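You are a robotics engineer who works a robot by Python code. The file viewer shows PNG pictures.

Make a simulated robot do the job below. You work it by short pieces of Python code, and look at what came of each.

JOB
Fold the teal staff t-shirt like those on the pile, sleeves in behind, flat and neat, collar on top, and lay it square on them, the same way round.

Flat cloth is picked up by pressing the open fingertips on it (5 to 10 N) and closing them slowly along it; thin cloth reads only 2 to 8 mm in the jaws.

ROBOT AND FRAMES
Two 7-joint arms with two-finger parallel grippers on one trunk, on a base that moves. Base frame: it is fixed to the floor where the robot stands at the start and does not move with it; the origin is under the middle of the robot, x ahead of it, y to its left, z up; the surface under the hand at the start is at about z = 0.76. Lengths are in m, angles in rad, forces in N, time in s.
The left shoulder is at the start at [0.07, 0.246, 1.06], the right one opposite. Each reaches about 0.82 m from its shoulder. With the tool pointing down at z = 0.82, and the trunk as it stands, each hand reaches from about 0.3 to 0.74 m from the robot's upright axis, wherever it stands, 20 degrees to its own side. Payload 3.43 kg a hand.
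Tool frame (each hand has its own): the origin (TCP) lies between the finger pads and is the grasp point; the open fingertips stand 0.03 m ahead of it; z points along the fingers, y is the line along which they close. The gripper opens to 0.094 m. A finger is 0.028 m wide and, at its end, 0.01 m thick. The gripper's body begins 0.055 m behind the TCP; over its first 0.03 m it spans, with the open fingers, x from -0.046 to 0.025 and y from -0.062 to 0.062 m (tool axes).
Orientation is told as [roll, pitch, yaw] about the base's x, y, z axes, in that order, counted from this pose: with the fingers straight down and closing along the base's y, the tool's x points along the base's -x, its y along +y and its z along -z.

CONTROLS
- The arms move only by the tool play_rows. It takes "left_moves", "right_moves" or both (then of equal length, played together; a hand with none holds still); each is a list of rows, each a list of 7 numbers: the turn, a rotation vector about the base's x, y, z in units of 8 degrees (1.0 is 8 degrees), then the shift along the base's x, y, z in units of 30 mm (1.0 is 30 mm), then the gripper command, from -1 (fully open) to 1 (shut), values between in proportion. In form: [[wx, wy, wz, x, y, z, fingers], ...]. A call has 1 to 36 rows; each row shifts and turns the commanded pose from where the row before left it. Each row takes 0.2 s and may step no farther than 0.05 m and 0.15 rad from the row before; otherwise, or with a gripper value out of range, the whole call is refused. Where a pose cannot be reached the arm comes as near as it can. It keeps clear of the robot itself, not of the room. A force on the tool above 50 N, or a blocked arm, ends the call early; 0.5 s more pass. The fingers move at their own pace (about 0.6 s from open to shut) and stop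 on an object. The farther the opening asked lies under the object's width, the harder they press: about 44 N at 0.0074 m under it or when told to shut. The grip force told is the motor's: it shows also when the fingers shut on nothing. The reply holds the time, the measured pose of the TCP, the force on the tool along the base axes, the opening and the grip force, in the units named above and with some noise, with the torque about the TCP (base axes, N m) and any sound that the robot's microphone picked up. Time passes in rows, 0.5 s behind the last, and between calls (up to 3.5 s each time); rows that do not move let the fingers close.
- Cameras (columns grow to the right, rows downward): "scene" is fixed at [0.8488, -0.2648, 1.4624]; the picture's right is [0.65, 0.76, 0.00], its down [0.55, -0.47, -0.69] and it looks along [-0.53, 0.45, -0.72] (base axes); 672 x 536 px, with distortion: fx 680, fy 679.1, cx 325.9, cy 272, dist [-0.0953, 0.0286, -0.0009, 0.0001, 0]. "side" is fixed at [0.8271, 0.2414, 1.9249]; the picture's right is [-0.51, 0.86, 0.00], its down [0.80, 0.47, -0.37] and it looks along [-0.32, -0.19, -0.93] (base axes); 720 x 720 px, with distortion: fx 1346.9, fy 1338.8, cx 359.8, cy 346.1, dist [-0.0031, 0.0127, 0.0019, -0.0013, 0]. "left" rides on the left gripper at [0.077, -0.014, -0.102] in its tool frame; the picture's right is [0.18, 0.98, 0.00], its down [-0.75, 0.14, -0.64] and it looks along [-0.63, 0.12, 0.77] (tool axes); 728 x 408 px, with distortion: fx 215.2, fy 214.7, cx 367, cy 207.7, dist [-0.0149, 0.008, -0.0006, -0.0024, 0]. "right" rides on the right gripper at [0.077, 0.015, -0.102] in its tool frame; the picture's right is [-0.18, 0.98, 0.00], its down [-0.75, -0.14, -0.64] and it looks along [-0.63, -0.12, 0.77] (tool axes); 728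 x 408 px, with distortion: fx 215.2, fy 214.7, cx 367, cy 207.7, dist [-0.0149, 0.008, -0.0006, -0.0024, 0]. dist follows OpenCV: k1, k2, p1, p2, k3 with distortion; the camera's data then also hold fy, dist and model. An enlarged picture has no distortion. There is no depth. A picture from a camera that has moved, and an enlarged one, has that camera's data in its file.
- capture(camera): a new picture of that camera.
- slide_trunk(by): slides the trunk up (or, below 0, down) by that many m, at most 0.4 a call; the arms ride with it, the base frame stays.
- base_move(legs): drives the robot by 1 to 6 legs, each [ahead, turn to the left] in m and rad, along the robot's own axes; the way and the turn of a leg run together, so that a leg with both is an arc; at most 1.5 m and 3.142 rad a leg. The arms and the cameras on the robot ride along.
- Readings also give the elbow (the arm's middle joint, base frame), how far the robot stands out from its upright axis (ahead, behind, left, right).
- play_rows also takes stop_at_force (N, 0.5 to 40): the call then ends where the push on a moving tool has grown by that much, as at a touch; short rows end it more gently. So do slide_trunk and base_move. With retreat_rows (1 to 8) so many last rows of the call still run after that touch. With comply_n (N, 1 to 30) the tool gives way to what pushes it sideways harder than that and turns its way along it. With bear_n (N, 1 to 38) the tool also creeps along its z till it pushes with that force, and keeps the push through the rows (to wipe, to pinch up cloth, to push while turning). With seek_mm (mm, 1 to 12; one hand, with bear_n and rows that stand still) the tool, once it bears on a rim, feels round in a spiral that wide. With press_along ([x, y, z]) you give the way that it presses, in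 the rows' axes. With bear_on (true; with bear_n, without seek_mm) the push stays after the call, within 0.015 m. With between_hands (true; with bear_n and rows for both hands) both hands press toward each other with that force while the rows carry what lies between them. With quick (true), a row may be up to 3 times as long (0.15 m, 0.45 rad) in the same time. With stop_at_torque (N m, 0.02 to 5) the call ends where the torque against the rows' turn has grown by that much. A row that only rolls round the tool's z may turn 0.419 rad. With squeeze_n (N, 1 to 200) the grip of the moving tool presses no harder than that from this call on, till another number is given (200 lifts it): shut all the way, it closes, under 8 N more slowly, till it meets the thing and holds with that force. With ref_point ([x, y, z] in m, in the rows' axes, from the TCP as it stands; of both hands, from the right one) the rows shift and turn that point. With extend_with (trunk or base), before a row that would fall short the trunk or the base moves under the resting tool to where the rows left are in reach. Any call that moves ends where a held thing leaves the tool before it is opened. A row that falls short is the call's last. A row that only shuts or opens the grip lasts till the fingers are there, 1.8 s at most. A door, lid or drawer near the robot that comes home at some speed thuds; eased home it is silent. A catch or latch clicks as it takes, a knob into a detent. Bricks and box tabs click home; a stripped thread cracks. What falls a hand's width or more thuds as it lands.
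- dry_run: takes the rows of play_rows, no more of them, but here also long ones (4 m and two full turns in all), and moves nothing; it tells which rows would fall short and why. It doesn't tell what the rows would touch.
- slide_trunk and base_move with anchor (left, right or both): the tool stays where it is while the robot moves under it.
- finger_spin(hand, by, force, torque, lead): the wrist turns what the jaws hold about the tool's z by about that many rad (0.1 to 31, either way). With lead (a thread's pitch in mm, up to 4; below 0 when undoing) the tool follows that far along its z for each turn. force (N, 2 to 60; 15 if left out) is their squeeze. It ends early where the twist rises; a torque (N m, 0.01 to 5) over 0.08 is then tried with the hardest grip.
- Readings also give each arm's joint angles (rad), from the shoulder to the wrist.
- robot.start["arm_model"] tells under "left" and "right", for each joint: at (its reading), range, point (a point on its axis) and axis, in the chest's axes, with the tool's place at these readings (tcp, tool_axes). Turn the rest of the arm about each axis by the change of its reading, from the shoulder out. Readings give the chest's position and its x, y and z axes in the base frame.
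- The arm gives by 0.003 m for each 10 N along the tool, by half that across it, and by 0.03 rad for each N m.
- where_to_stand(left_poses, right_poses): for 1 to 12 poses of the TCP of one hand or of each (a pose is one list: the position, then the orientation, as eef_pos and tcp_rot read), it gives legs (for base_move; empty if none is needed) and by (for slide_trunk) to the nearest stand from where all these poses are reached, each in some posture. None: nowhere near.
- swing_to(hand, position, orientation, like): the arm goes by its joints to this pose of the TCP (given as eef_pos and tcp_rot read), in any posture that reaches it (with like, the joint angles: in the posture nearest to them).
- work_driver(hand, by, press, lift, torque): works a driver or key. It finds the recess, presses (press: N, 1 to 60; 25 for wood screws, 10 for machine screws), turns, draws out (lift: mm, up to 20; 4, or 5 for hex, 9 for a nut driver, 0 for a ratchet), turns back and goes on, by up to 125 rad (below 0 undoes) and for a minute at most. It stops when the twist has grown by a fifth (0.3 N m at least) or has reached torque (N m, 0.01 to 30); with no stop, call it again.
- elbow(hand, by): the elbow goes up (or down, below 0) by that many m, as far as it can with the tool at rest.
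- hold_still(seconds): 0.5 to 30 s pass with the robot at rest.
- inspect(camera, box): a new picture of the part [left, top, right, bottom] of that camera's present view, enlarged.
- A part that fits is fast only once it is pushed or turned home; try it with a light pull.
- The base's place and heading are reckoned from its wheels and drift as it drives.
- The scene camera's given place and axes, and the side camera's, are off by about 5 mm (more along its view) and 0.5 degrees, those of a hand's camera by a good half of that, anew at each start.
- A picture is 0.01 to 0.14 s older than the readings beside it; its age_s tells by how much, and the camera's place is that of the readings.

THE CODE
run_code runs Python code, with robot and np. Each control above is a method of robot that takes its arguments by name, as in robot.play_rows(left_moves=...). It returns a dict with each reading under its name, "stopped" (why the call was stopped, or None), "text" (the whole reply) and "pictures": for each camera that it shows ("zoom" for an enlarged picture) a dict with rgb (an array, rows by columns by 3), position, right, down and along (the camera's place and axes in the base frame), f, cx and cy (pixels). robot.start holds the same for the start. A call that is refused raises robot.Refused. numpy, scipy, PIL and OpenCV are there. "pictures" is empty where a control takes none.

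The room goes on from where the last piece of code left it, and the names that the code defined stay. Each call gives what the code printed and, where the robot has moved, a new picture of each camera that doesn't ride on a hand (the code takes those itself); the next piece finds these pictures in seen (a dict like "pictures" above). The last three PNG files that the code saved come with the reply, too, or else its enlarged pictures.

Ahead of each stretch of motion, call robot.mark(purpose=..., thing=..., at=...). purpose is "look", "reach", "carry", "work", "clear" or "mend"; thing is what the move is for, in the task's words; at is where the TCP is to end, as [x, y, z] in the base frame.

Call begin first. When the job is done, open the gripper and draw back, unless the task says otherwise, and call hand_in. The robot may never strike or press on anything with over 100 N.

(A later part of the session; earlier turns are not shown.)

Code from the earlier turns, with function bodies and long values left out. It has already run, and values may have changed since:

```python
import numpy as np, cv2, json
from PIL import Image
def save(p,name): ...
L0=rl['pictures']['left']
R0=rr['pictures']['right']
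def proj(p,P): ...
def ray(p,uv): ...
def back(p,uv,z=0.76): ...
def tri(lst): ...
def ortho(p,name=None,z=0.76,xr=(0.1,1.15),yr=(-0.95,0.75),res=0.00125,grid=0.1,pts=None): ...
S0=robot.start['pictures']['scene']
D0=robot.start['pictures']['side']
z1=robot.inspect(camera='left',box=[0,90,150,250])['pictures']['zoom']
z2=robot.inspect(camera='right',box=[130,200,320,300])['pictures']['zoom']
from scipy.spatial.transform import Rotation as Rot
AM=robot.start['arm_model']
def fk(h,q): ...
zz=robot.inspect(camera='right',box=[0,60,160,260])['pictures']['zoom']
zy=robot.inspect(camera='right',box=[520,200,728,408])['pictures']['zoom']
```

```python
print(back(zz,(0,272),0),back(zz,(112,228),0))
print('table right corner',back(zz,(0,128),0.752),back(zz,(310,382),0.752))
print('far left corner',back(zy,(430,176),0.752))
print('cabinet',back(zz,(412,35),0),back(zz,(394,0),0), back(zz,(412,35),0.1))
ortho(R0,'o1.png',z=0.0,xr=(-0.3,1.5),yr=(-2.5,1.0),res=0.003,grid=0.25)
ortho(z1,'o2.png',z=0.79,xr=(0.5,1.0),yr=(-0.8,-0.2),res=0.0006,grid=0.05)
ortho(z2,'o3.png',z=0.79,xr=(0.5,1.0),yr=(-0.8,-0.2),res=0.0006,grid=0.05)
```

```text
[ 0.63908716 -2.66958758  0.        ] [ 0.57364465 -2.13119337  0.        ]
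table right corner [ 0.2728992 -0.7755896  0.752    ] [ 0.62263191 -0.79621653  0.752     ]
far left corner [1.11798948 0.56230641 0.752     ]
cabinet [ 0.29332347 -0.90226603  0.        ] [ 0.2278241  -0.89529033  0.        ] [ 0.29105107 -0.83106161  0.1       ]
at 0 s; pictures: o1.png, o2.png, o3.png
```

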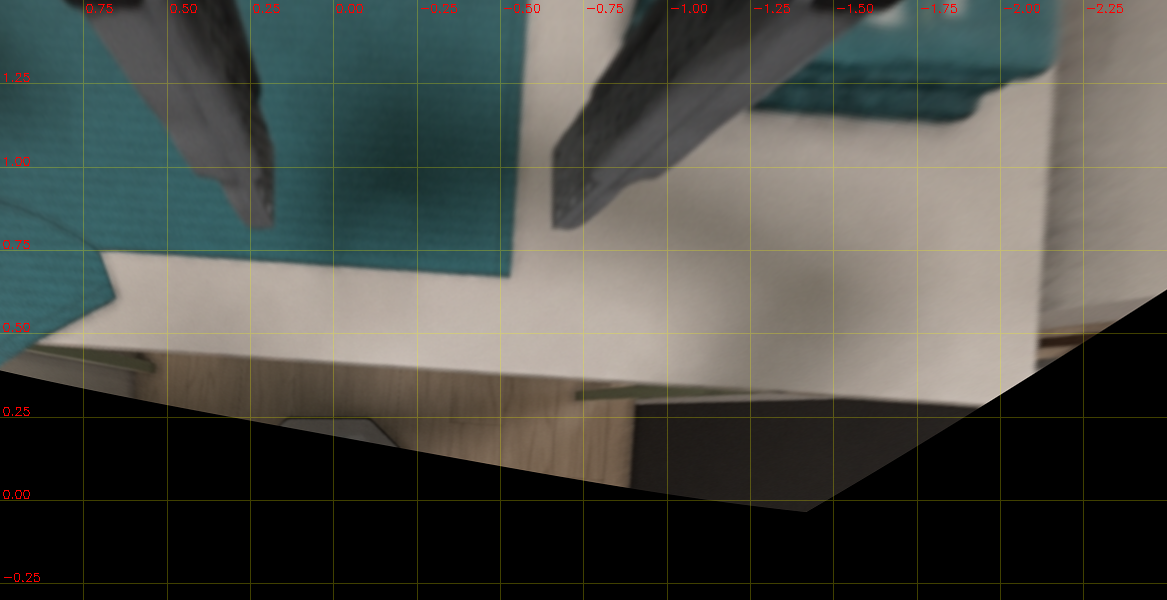

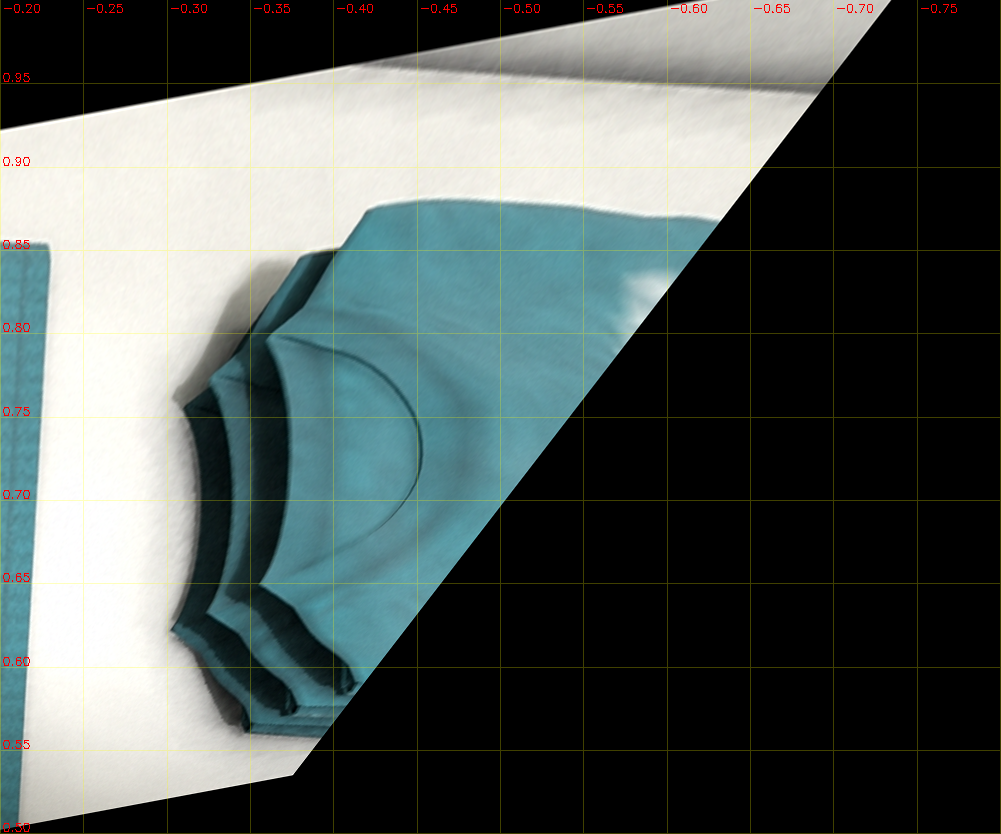

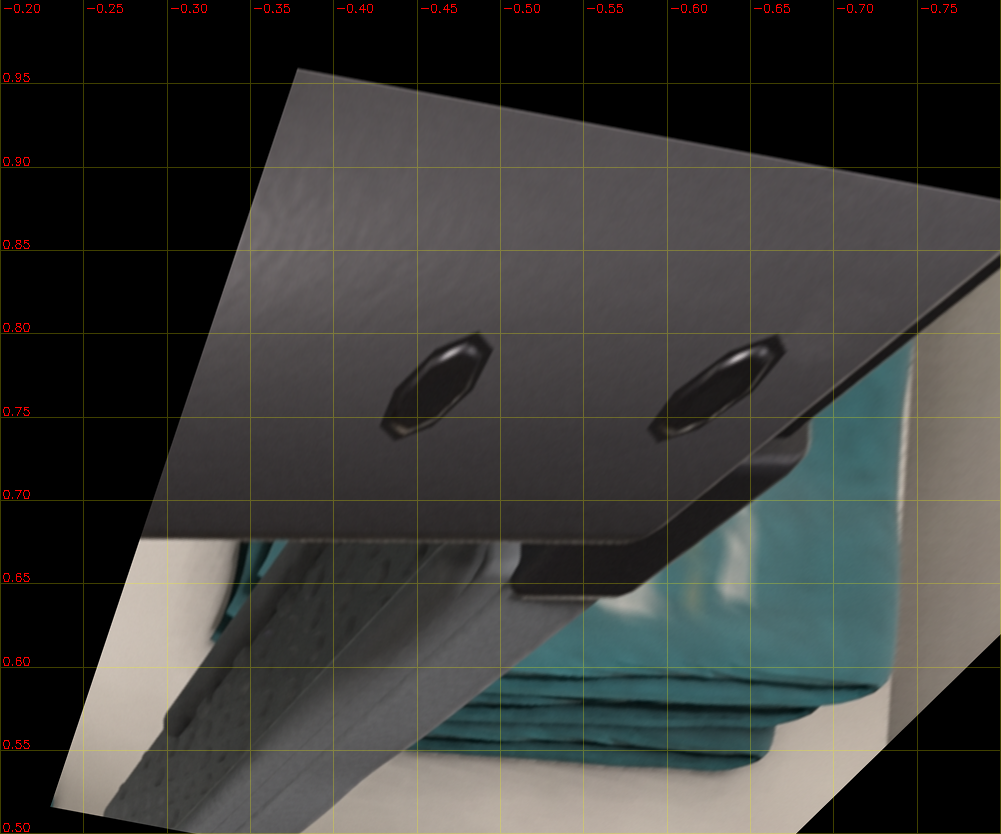

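```python
def zoom(cam,box):
    return robot.inspect(camera=cam,box=[int(b) for b in box])['pictures']['zoom']
def zoom_at(cam,p,P,w=120):
    uv=proj(p,P);H,W=p['rgb'].shape[:2];h=w*H/W
    l=np.clip(uv[0]-w/2,0,W-w);t=np.clip(uv[1]-h/2,0,H-h)
    return zoom(cam,[l,t,l+w,t+h])
def tealmask(im):
    im=im.astype(float);return ((im[...,1]+im[...,2])/2-im[...,0])/(im.sum(-1)/3+10)>0.22
pts=dict(hemN=(0.407,-0.233),hemF=(0.895,-0.264),armN=(0.41,0.18),colN=(0.626,0.465),colF=(0.775,0.452),shN=(0.487,0.405))
tiles=[]
for cam,p in(('left',L0),('right',R0)):
    row=[]
    for k,(x,y) in pts.items():
        z=zoom_at(cam,p,[x,y,0.755])
        xc,yc=round(x,2),round(y,2)
        row.append(ortho(z,z=0.755,xr=(xc-0.06,xc+0.0601),yr=(yc-0.06,yc+0.0601),res=0.0004,grid=0.02)[:300,:300])
    tiles.append(row)
Image.fromarray(np.vstack([np.hstack(r[:3]) for r in tiles])).save('a.png')
Image.fromarray(np.vstack([np.hstack(r[3:]) for r in tiles])).save('b.png')
r=robot.dry_run(left_moves=[[0,0,0,-2,1,-10,-1]]);print(r)
```

```text
{'stopped': None, 'text': 'every row is in reach', 'every row is in reach': '', 'pictures': {}}
at 0 s; pictures: scene, side, a.png, b.png
```

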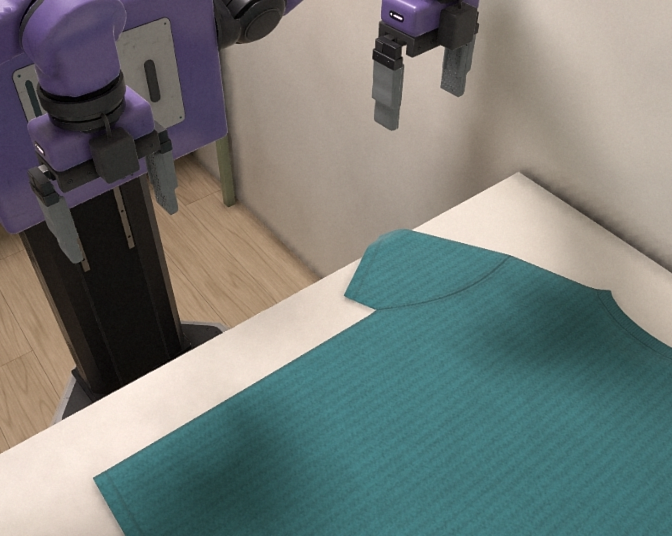

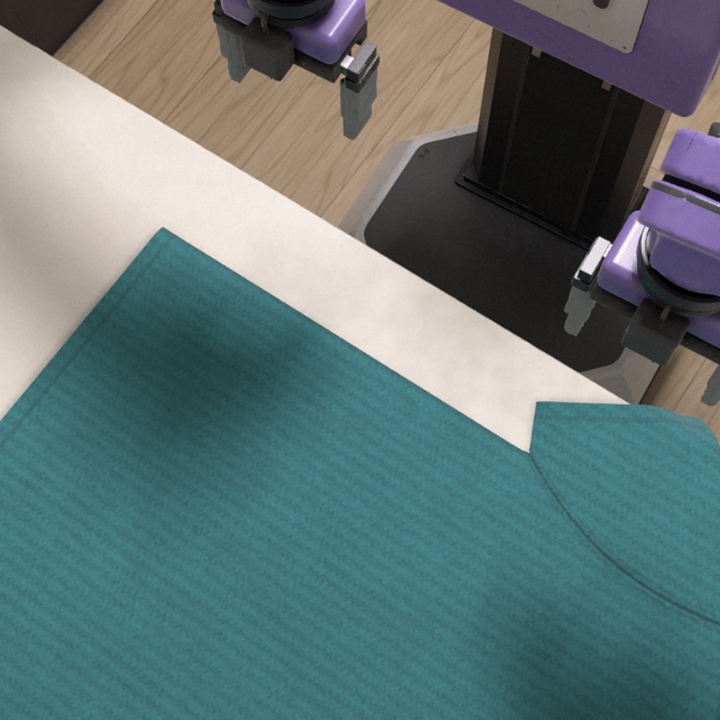

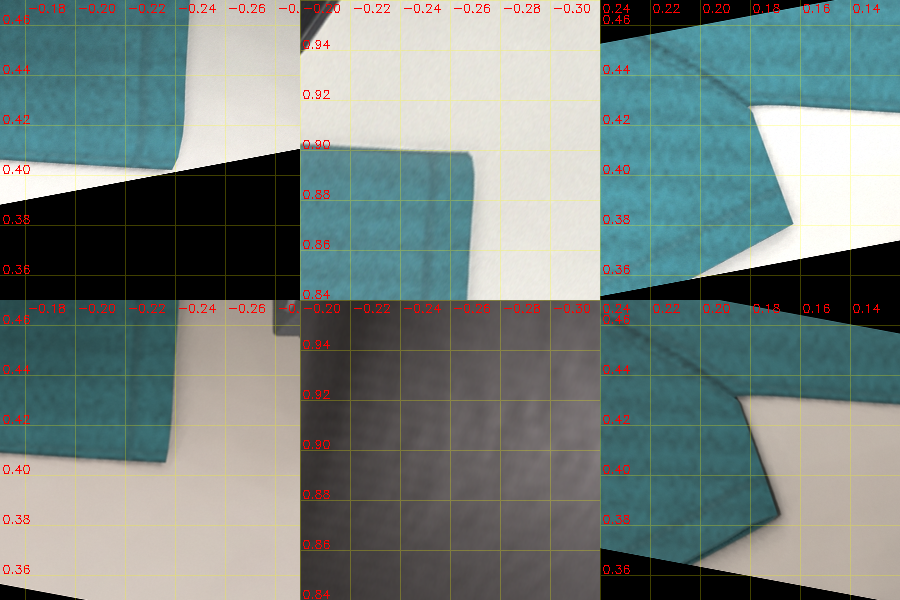

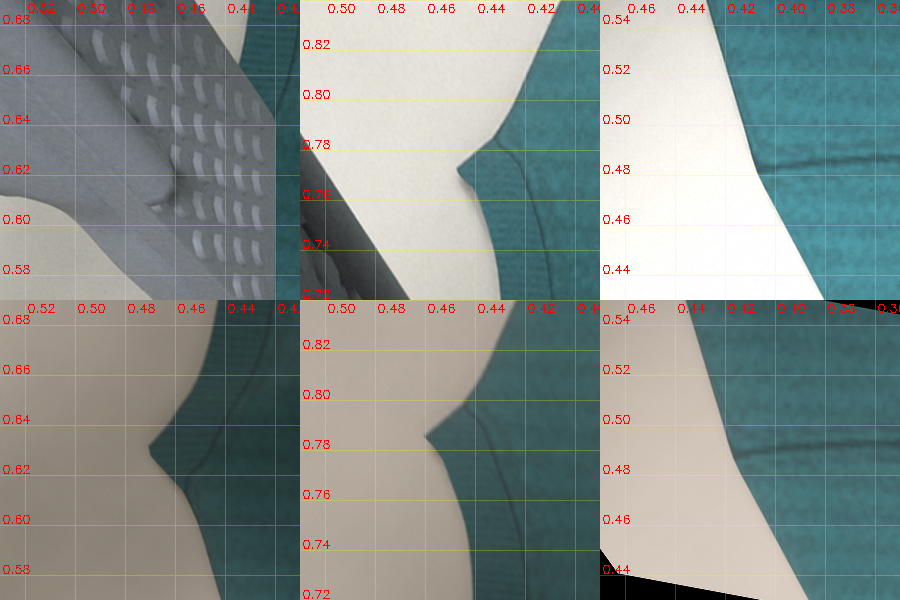

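```python
from scipy.interpolate import CubicSpline, PchipInterpolator
from scipy.spatial.transform import Slerp
RB=np.diag([-1.,1,-1])
ST=dict(robot.start)
def upd(r):
    for k,v in r.items():
        if k!='pictures': ST[k]=v
    return r
def rpy(o): return Rot.from_euler('xyz',o)
def pose(h): return np.array(ST[h+'_eef_pos'],float),rpy(ST[h+'_tcp_rot'])
def gw(w): return float(np.clip(1-2*w/0.094,-1,1))
def show(r=None):
    print('t',ST['t'],'stopped',ST['stopped'],'base',ST['robot x, y, heading'],'chest z',ST['chest position'][2],'out',ST['stands out'])
    for h in('left','right'):
        print(h,ST[h+'_eef_pos'],ST[h+'_tcp_rot'],'F',ST[h+'_force'],'w',ST[h+'_gripper_width'],ST[h+'_gripper_force'],'elb',ST[h+'_elbow'],'q',ST[h+'_joint angles'])
def torows(p0,R0_,Ps,Rs,gs):
    rows=[];p=np.array(p0);R=R0_
    for P,Q,g in zip(Ps,Rs,gs):
        w=(Q*R.inv()).as_rotvec();d=np.array(P)-p
        rows.append([*(w/np.radians(8)),*(d/0.03),float(g)]);p=np.array(P);R=Q
    return [[float(x) for x in r] for r in rows]
def ease(n,a=0.25):
    t=(np.arange(n)+0.5)/n;v=np.minimum(1,np.minimum(t,1-t)/a) if a>0 else np.ones(n)
    return np.cumsum(v)/v.sum()
def path(h,wps,n,g0,start=None,a=0.25,ts=None):
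    # wps: list of (pos, Rotation, grip command)
    p0,r0=start if start is not None else pose(h)
    P=np.array([p0]+[w[0] for w in wps],float);Rs=Rot.concatenate([r0]+[w[1] for w in wps]);G=[g0]+[w[2] for w in wps]
    if ts is None:
        d=np.linalg.norm(np.diff(P,axis=0),axis=1)+1e-4;ts=np.r_[0,np.cumsum(d)]/d.sum()
    ts=np.array(ts,float);ts[-1]=1.0
    s=np.clip(ease(n,a),0,1)
    Ps=PchipInterpolator(ts,P)(s);Q=Slerp(ts,Rs)(s)
    return torows(p0,r0,Ps,[Q[i] for i in range(n)],np.interp(s,ts,G))
def chk(rows):
    a=np.array(rows);return round(np.linalg.norm(a[:,3:6],axis=1).max()*0.03,3),round(np.linalg.norm(a[:,:3],axis=1).max()*np.radians(8),3)
TH=-0.063
EV=np.array([np.cos(TH),np.sin(TH),0]);EU=np.array([-np.sin(TH),np.cos(TH),0]);O=np.array([0.651,-0.252,0])
def sh(u,v,z): return O+u*EU+v*EV+np.array([0,0,z])
def uv_(P): d=np.array([P[0],P[1],0])-O;return round(float(d@EU),4),round(float(d@EV),4)
for k,P in dict(hemN=(0.404,-0.238),hemF=(0.897,-0.268),arm=(0.430,0.182),slow=(0.382,0.166),tip=(0.308,0.30),colN=(0.625,0.461),colF=(0.775,0.45),shN=(0.484,0.41)).items(): print(k,uv_(P))
robot.mark(purpose='reach',thing='teal t-shirt, near sleeve and hem corner',at=[0.357,0.275,0.79])
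r=upd(robot.base_move(legs=[[0.0,-0.25]]));show()
L1=robot.capture(camera='left')['pictures']['left'];R1=robot.capture(camera='right')['pictures']['right']
ortho(L1,'o1.png',z=0.757);ortho(R1,'o2.png',z=0.757)
Image.fromarray(np.vstack([L1['rgb'],R1['rgb']])).resize((1092,1224),Image.LANCZOS).save('h.png')
```

```text
hemN (-0.0016, -0.2474)
hemF (-0.0005, 0.2465)
arm (0.4192, -0.2479)
slow (0.4002, -0.2948)
tip (0.5293, -0.3771)
colN (0.7099, -0.0708)
colF (0.7084, 0.0796)
shN (0.6502, -0.2083)
t 1.7 stopped None base [0.0021, -0.0005, -0.254] chest z 1.0596 out [0.48, 0.27, 0.54, 0.48]
left [0.4662, 0.1178, 1.0855] [0.0, 0.002, -0.257] F [0.3, -0.5, 0.2] w 0.094 0.0 elb [0.287, 0.398, 1.228] q [2.662, 0.899, 0.932, 1.901, -0.222, -2.039, 1.499]
right [0.3077, -0.1831, 1.0474] [0.0, 0.0, -0.253] F [0.0, -0.2, -0.8] w 0.094 0.1 elb [0.096, -0.442, 1.265] q [2.616, 0.661, 1.107, 2.122, -0.243, -1.714, 1.724]
at 2 s; pictures: scene, side, o1.png, o2.png, h.png
```

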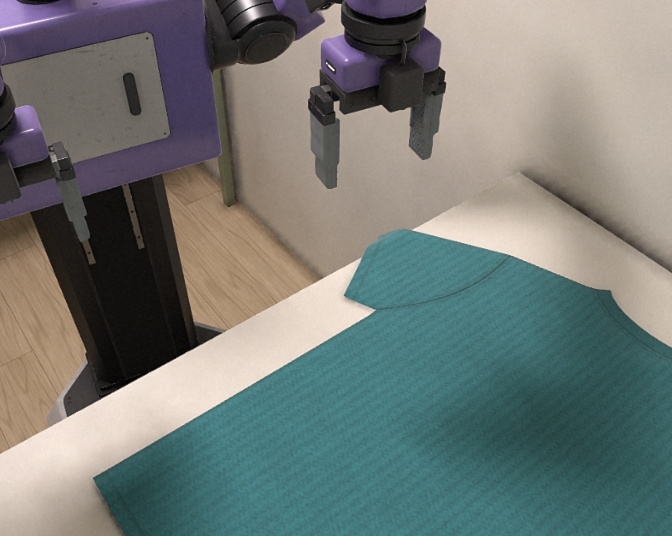

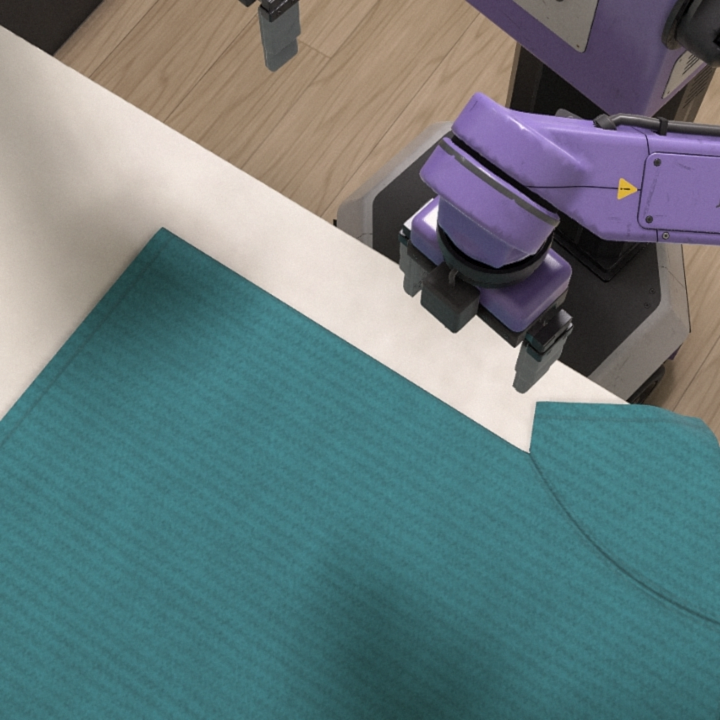

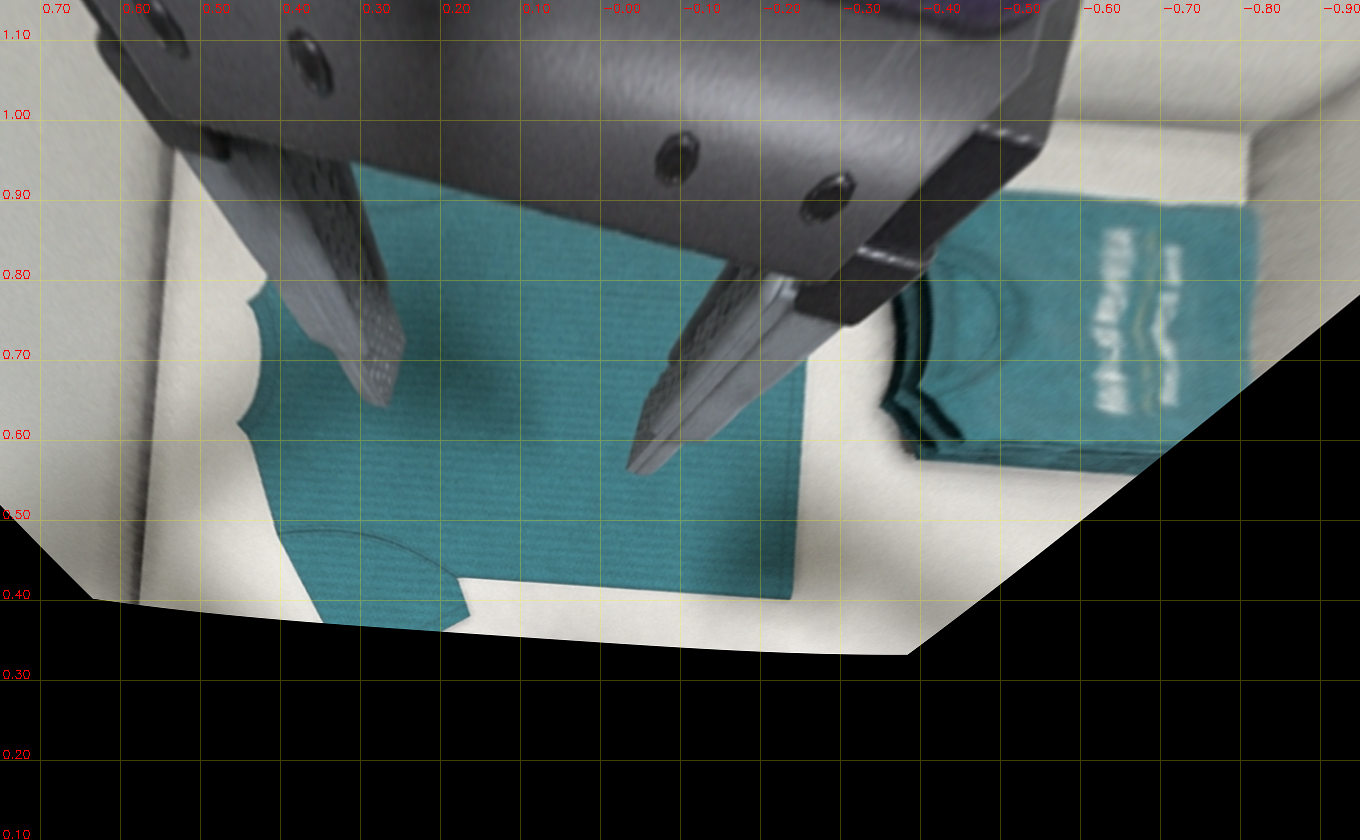

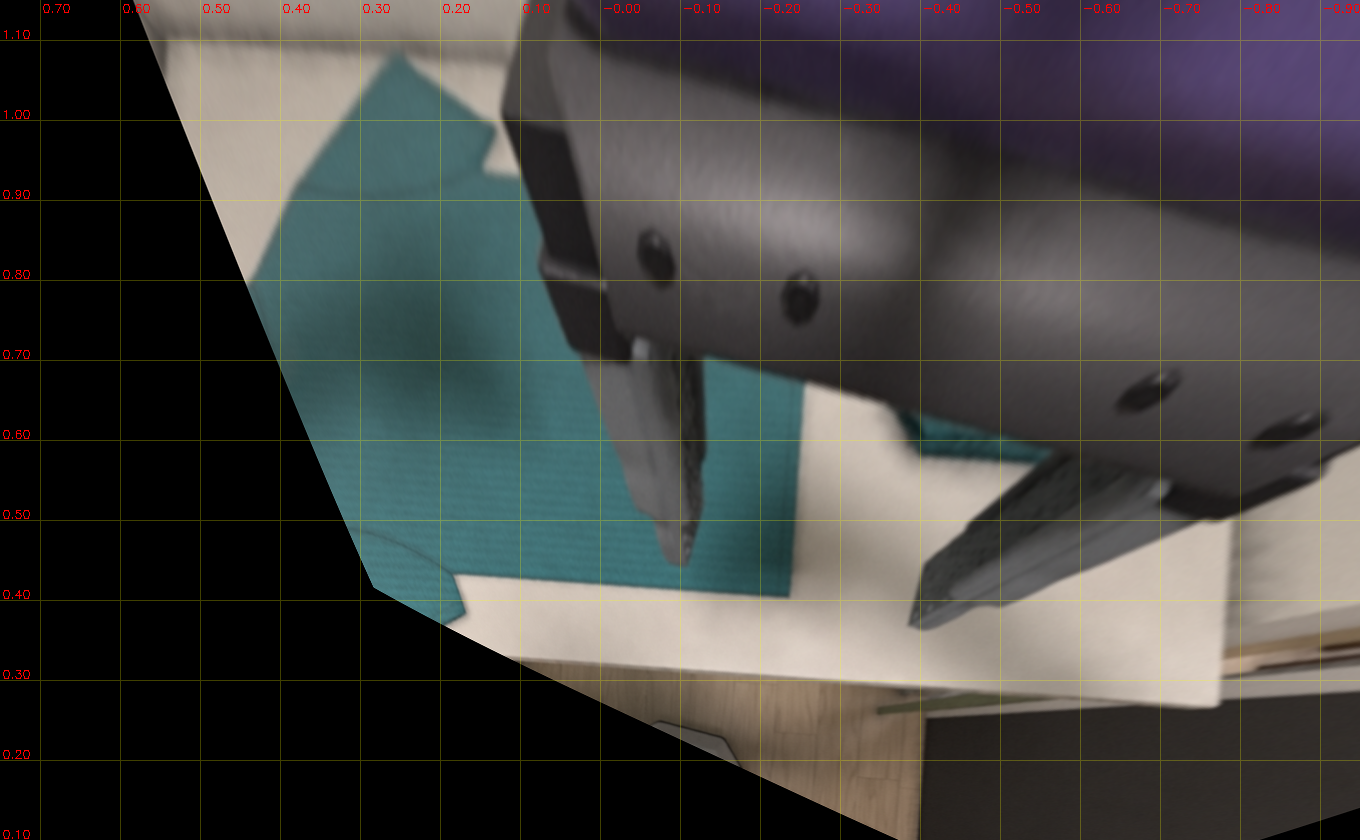

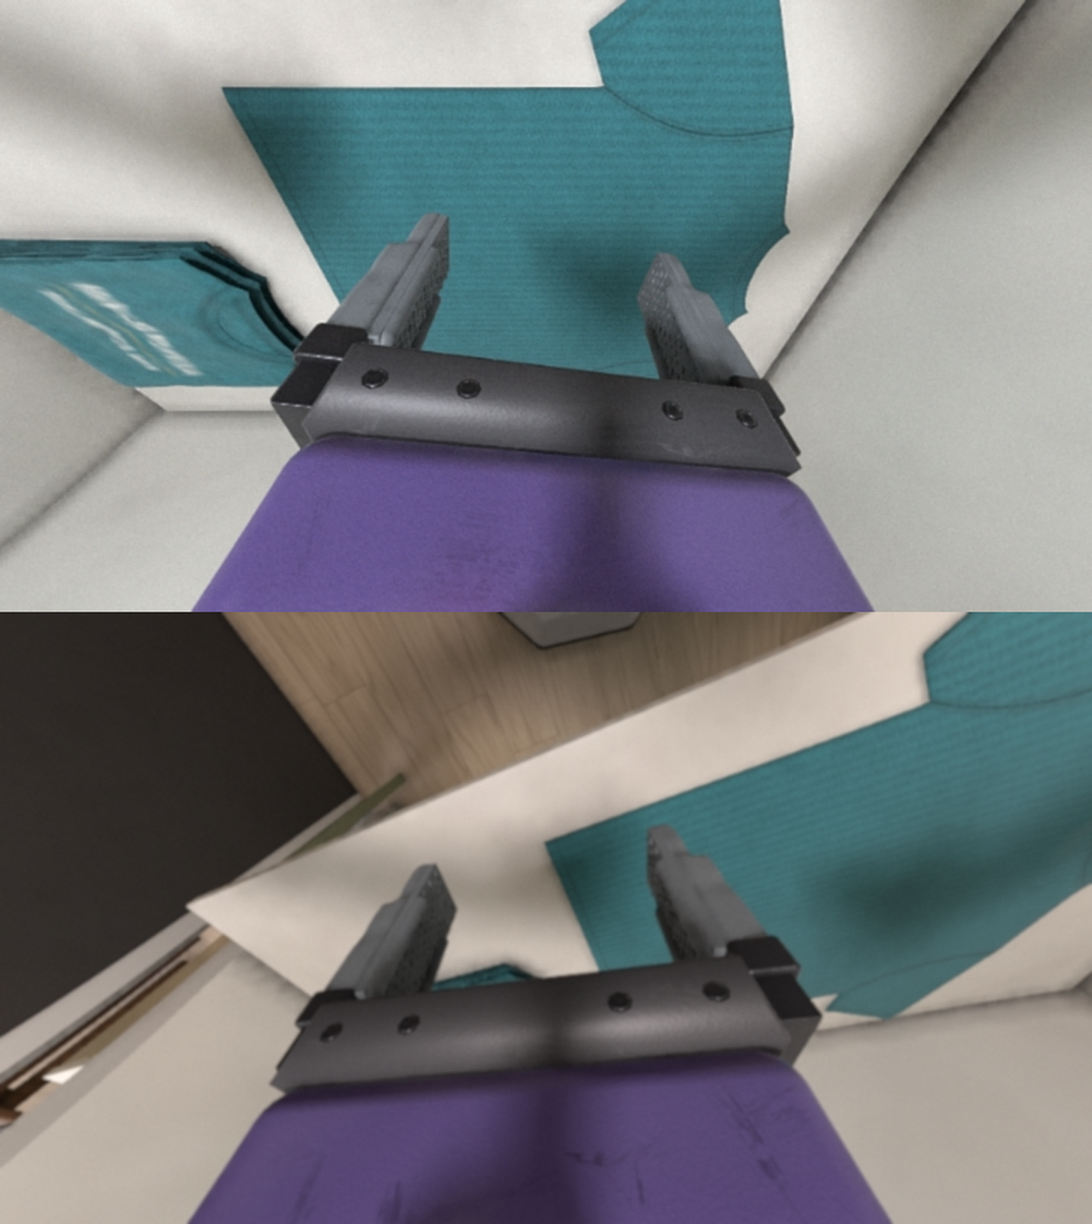

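```python
z4=zoom('left',[0,140,230,280]);z5=zoom('right',[270,215,390,275])
Image.fromarray(z4['rgb']).resize((1456,818),Image.LANCZOS).save('a.png')
ortho(z4,'o2.png',z=0.80,xr=(0.5,1.0),yr=(-0.8,-0.2),res=0.0006,grid=0.05)
Image.fromarray(z5['rgb']).save('b.png')
```

```text
at 2 s; pictures: a.png, o2.png, b.png
```

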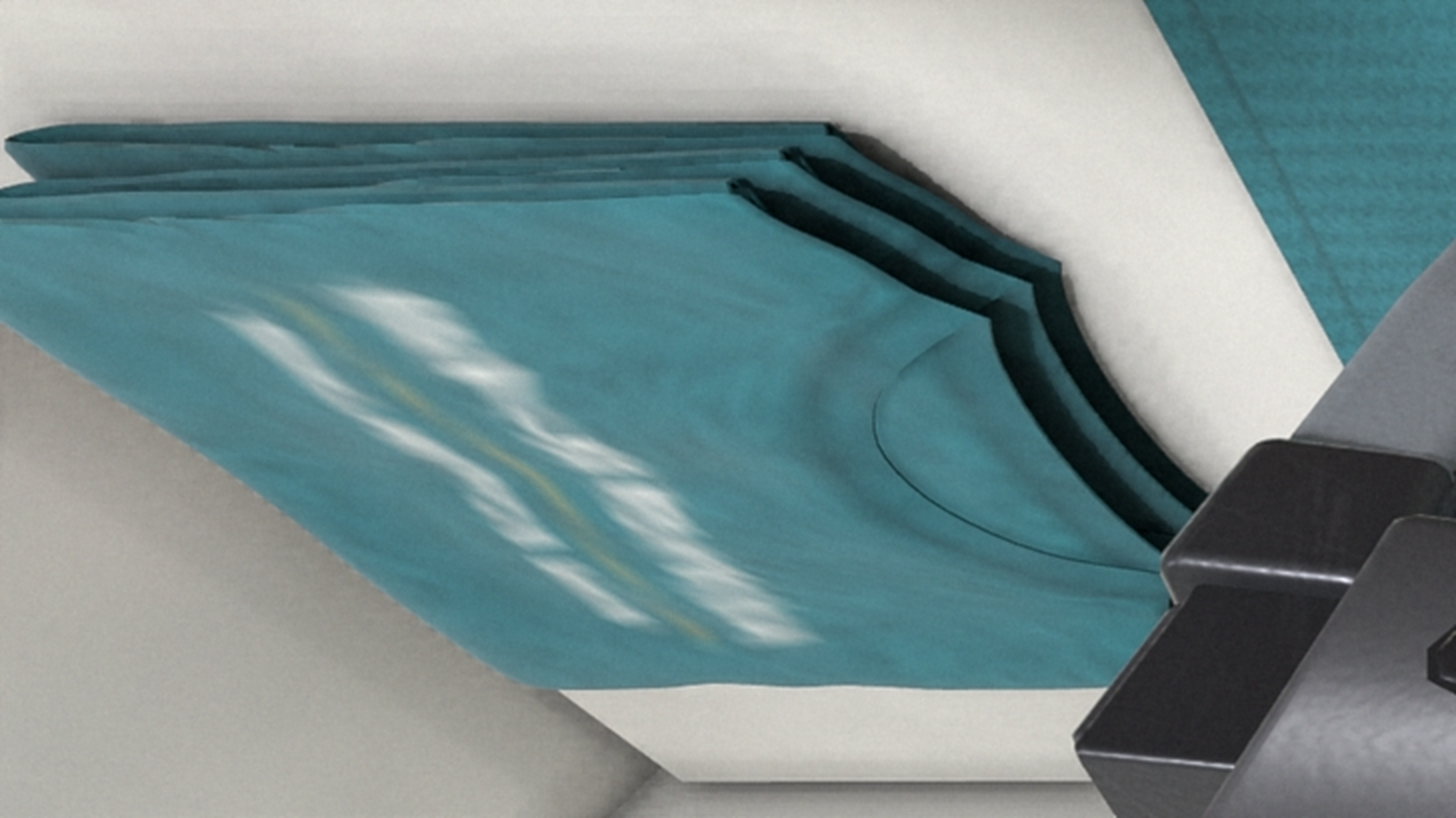

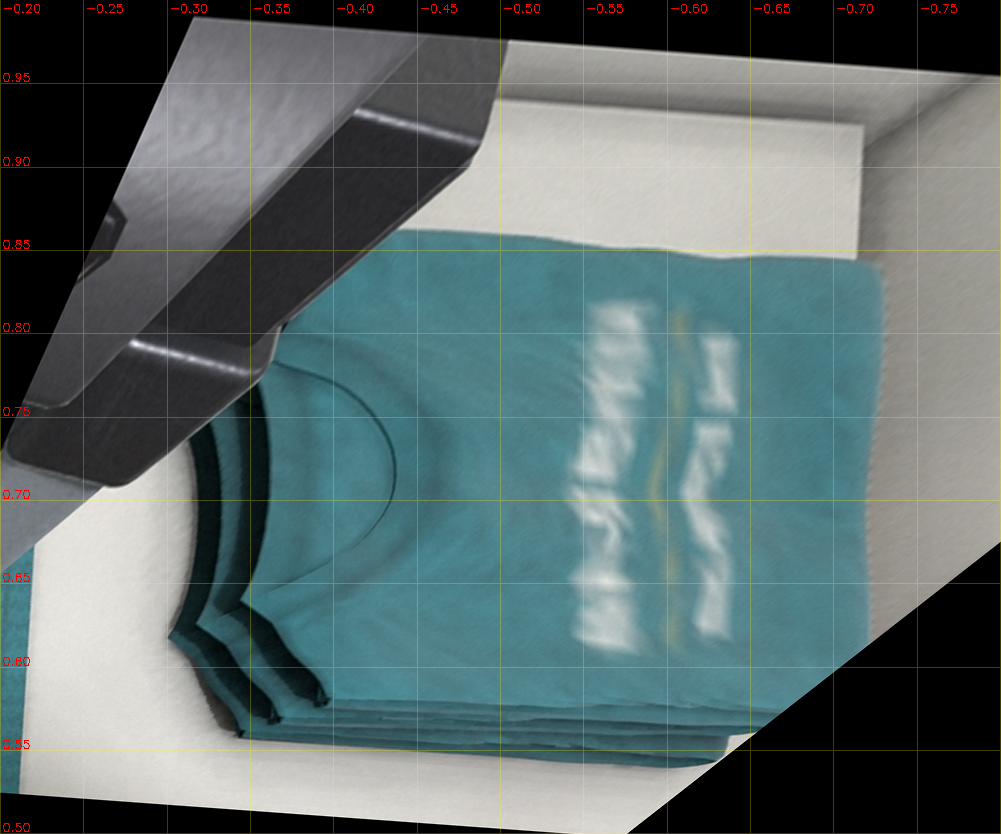

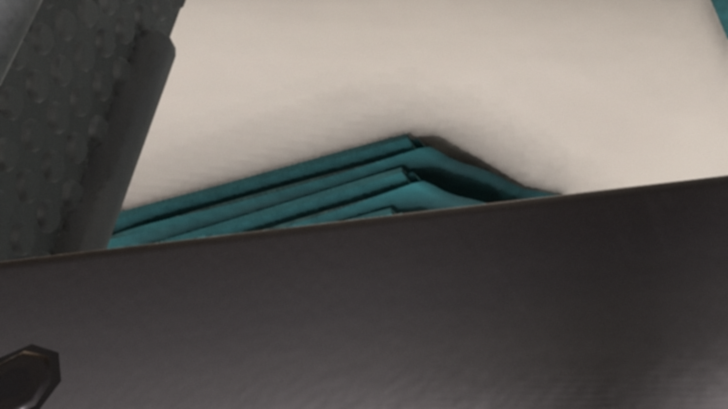

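```python
RV=rpy([0,0,TH])
pL=sh(0.512,-0.326,0.82);pR=sh(0.037,-0.232,0.82)
lm=path('left',[(np.array([0.40,0.24,0.93]),rpy([0,0,-0.12]),gw(0.07)),(pL,RV,gw(0.055))],14,-1)
rm=path('right',[(np.array([0.40,-0.196,0.92]),rpy([0,0,-0.12]),gw(0.07)),(pR,RV,gw(0.05))],14,-1)
print(pL,pR,chk(lm),chk(rm));d=robot.dry_run(left_moves=lm,right_moves=rm);print(d['text'])
def hands(name='h.png',s=1.5):
    a=robot.capture(camera='left')['pictures']['left'];b=robot.capture(camera='right')['pictures']['right']
    Image.fromarray(np.vstack([a['rgb'],b['rgb']])).resize((int(728*s),int(816*s)),Image.LANCZOS).save(name);return a,b
if 'every row is in reach' in d['text']:
    r=upd(robot.play_rows(left_moves=lm,right_moves=rm));show()
    L2,R2=hands()
    a=ortho(L2,z=0.757,xr=(0.27,0.52),yr=(0.13,0.43),res=0.0005,grid=0.02,pts=[pL]);b=ortho(R2,z=0.757,xr=(0.33,0.58),yr=(-0.35,-0.05),res=0.0005,grid=0.02,pts=[pR])
    Image.fromarray(np.hstack([a[:500],b[:500]])).save('o.png')
```

```text
[0.3578814  0.27950869 0.82      ] [ 0.42178971 -0.20046707  0.82      ] (np.float64(0.032), np.float64(0.021)) (np.float64(0.026), np.float64(0.021))
left hand would fall short: row 11, 12, 14 (row 11: joint 4 at its end (1 is at the shoulder); short by 0.02 m and 0.017 rad; the last pose is in reach with the trunk moved by 0.05 m; with extend_with the robot looks for a place from which the rows are in reach)
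at 2 s; pictures: scene, side
```

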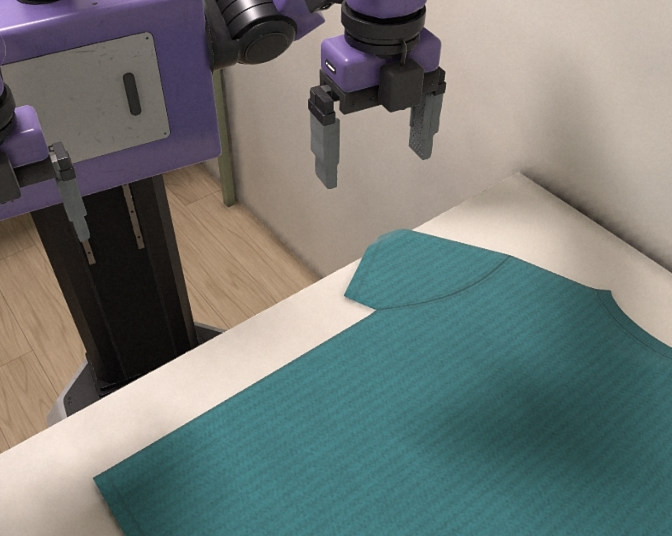

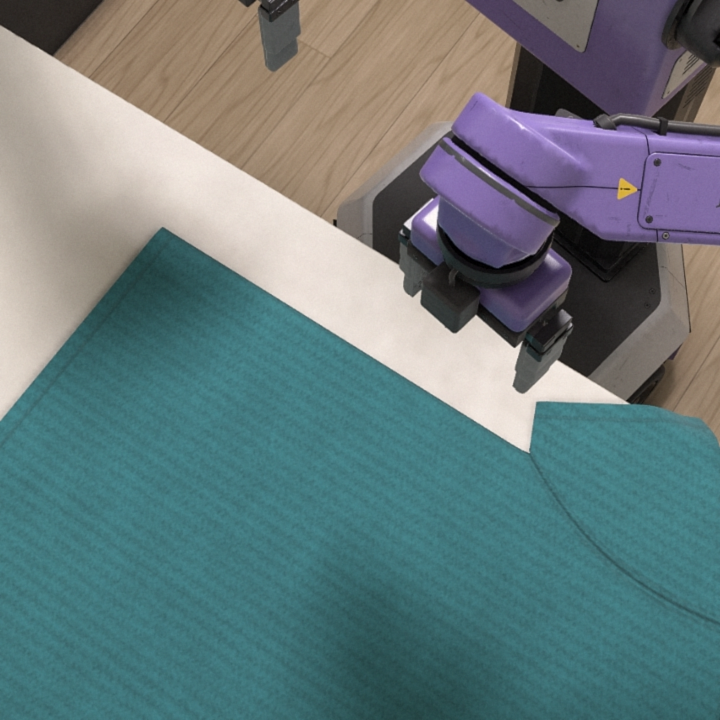

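```python
for q4 in(0.035,0.3,0.6,2.3,2.513):
    q=list(AM['left']['at']);q[3]=q4;_,_,pp=fk('left',q);print(q4,np.linalg.norm(pp[5]-pp[1]))
r=upd(robot.slide_trunk(by=0.06));show()
lm=path('left',[(np.array([0.42,0.235,0.95]),rpy([0,0,-0.12]),gw(0.07)),(pL,RV,gw(0.055))],15,-1)
rm=path('right',[(np.array([0.40,-0.196,0.94]),rpy([0,0,-0.12]),gw(0.07)),(pR,RV,gw(0.05))],15,-1)
print(pL,pR,chk(lm),chk(rm));d=robot.dry_run(left_moves=lm,right_moves=rm);print(d['text'])
if 'fall short' not in d['text']:
    r=upd(robot.play_rows(left_moves=lm,right_moves=rm));show()
    L2,R2=hands()
    a=ortho(L2,z=0.757,xr=(0.27,0.52),yr=(0.13,0.43),res=0.0005,grid=0.02,pts=[pL]);b=ortho(R2,z=0.757,xr=(0.33,0.58),yr=(-0.35,-0.05),res=0.0005,grid=0.02,pts=[pR])
    Image.fromarray(np.hstack([a[:500],b[:500]])).save('o.png')
```

```text
0.035 0.6248540154675898
0.3 0.6258164938110774
0.6 0.6137413123407838
2.3 0.31178676632402
2.513 0.2530049674432838
t 3.1 stopped None base [0.0021, -0.0005, -0.254] chest z 1.1191 out [0.48, 0.27, 0.54, 0.48]
left [0.4662, 0.1178, 1.1451] [0.0, 0.002, -0.257] F [1.1, 0.7, -0.1] w 0.094 0.1 elb [0.287, 0.398, 1.288] q [2.663, 0.897, 0.93, 1.901, -0.222, -2.039, 1.499]
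right [0.3082, -0.1827, 1.1072] [0.0, 0.002, -0.255] F [0.1, -0.6, -0.5] w 0.094 0.1 elb [0.096, -0.442, 1.3239] q [2.616, 0.66, 1.107, 2.121, -0.241, -1.714, 1.723]
[0.3578814  0.27950869 0.82      ] [ 0.42178971 -0.20046707  0.82      ] (np.float64(0.034), np.float64(0.02)) (np.float64(0.028), np.float64(0.02))
every row is in reach
t 6.5 stopped None base [0.0021, -0.0005, -0.254] chest z 1.1198 out [0.51, 0.27, 0.55, 0.42]
left [0.3577, 0.2797, 0.8203] [-0.003, -0.002, -0.066] F [0.5, 0.4, 0.4] w 0.056 0.1 elb [0.081, 0.468, 0.975] q [2.353, 2.292, 0.522, 2.491, -1.435, -2.138, 1.342]
right [0.4209, -0.2008, 0.82] [0.004, 0.0, -0.066] F [-0.1, -0.2, -0.2] w 0.05 0.1 elb [0.236, -0.422, 1.183] q [1.873, 0.442, 0.916, 1.813, -1.073, -1.182, 1.363]
at 7 s; pictures: scene, side, h.png, o.png
```

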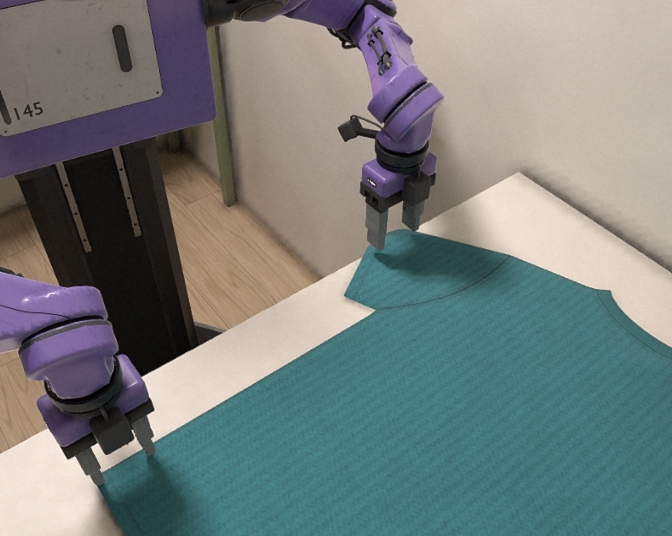

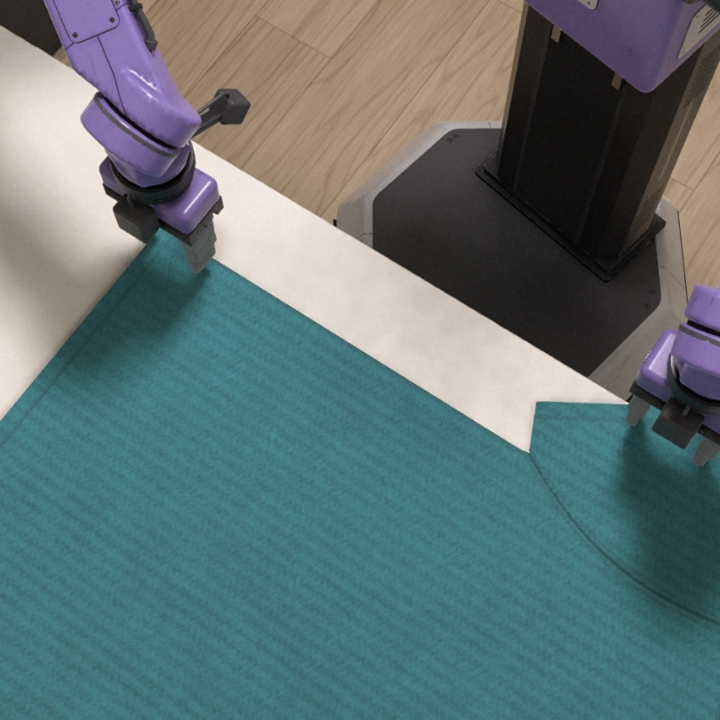

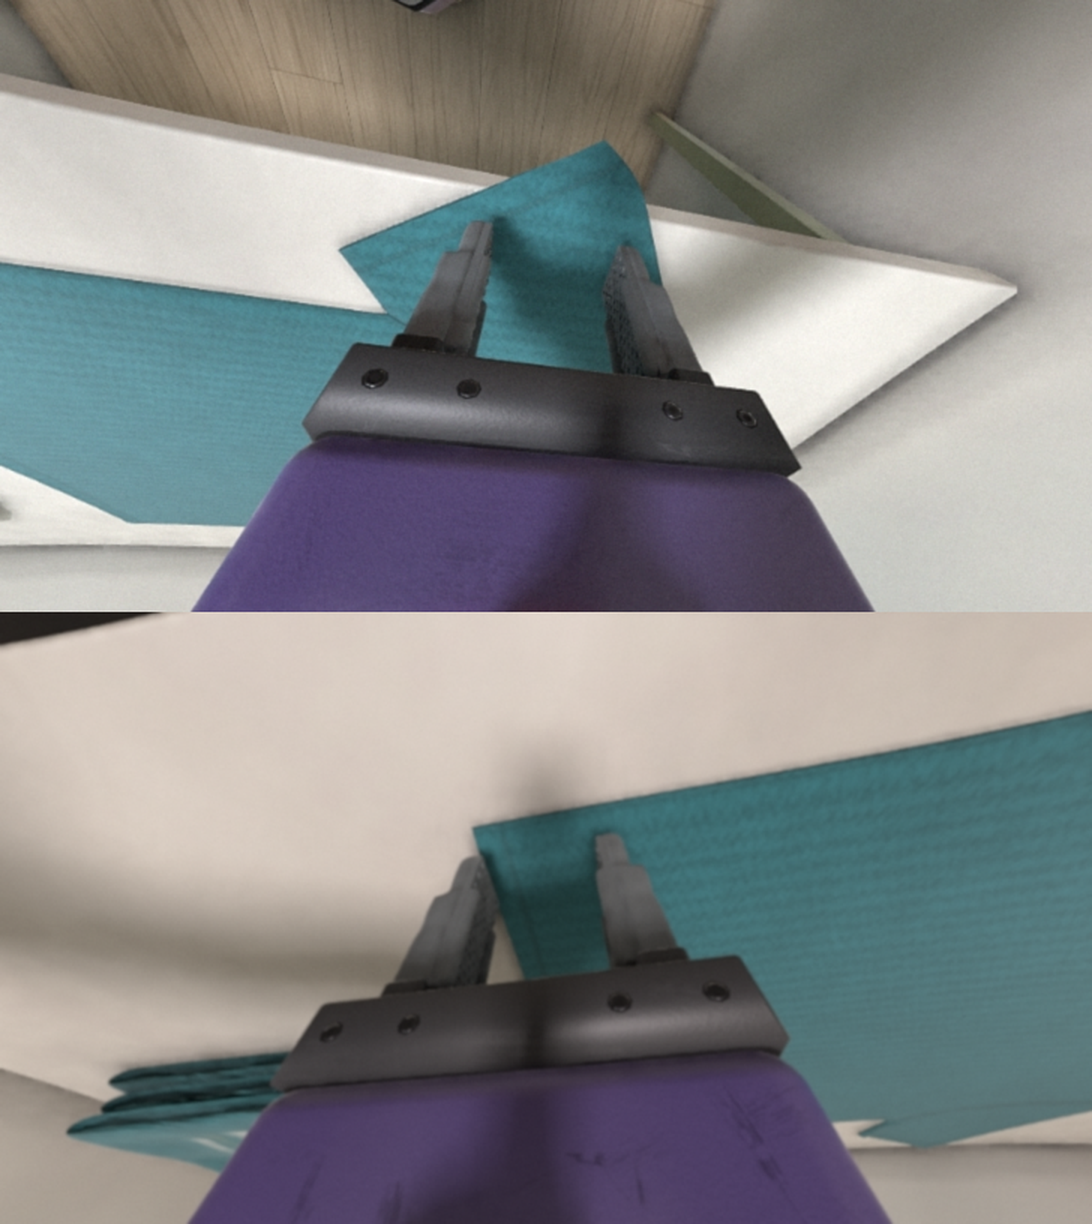

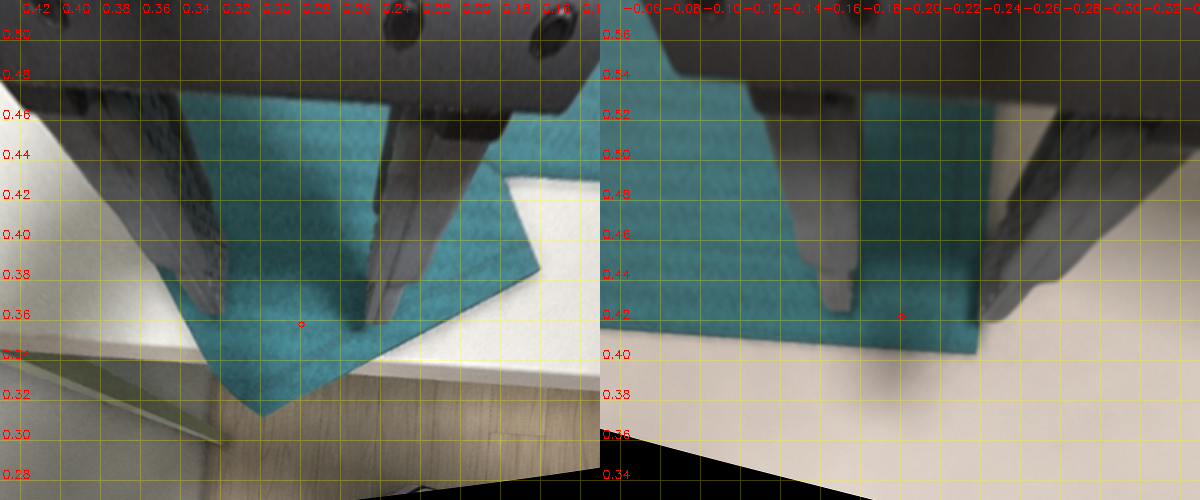

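```python
robot.mark(purpose='reach',thing='teal t-shirt, near sleeve and hem corner',at=[0.358,0.28,0.784])
gl,gr=gw(0.055),gw(0.05)
r=upd(robot.play_rows(left_moves=[[0,0,0,0,0,-0.005/0.03,gl]]*9,right_moves=[[0,0,0,0,0,-0.005/0.03,gr]]*9,stop_at_force=4));print(r['text'])
```

```text
t: 8.6
left_eef_pos: [0.358, 0.2798, 0.7932]
left_tcp_rot: [-0.003, -0.002, -0.066]
left_force: [1.3, 0.3, 1.6]
left_torque: [-0.1, 0.08, 0.0]
left_gripper_width: 0.0528
left_gripper_force: 0.0
left_joint angles: [2.334, 2.281, 0.452, 2.445, -1.559, -2.014, 1.269]
left_elbow: [0.08, 0.469, 0.976]
right_eef_pos: [0.421, -0.2008, 0.7929]
right_tcp_rot: [0.002, -0.002, -0.066]
right_force: [0.5, 0.2, 1.2]
right_torque: [-0.07, -0.03, 0.02]
right_gripper_width: 0.05
right_gripper_force: 0.1
right_joint angles: [1.824, 0.412, 0.887, 1.778, -1.126, -1.127, 1.36]
right_elbow: [0.243, -0.416, 1.17]
left joints allow a turn about the tool's z of: [4.189, -1.745]
right joints allow a turn about the tool's z of: [2.618, -4.538]
trunk travel left (down, up): [-0.699, 0.141]
robot x, y, heading: [0.0021, -0.0005, -0.254]
stands out: [0.51, 0.27, 0.55, 0.42]
chest position: [-0.0004, 0.0, 1.1189]
chest axes: [[0.9675, -0.2527, 0.0004], [0.2527, 0.9675, 0.0001], [-0.0004, 0.0, 1.0]]
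stopped in row 8 (right hand): the force on the tool changed by as much as was asked; the commanded pose now lies on the row's line, as far along as the tool got
at 9 s; pictures: scene, side
```

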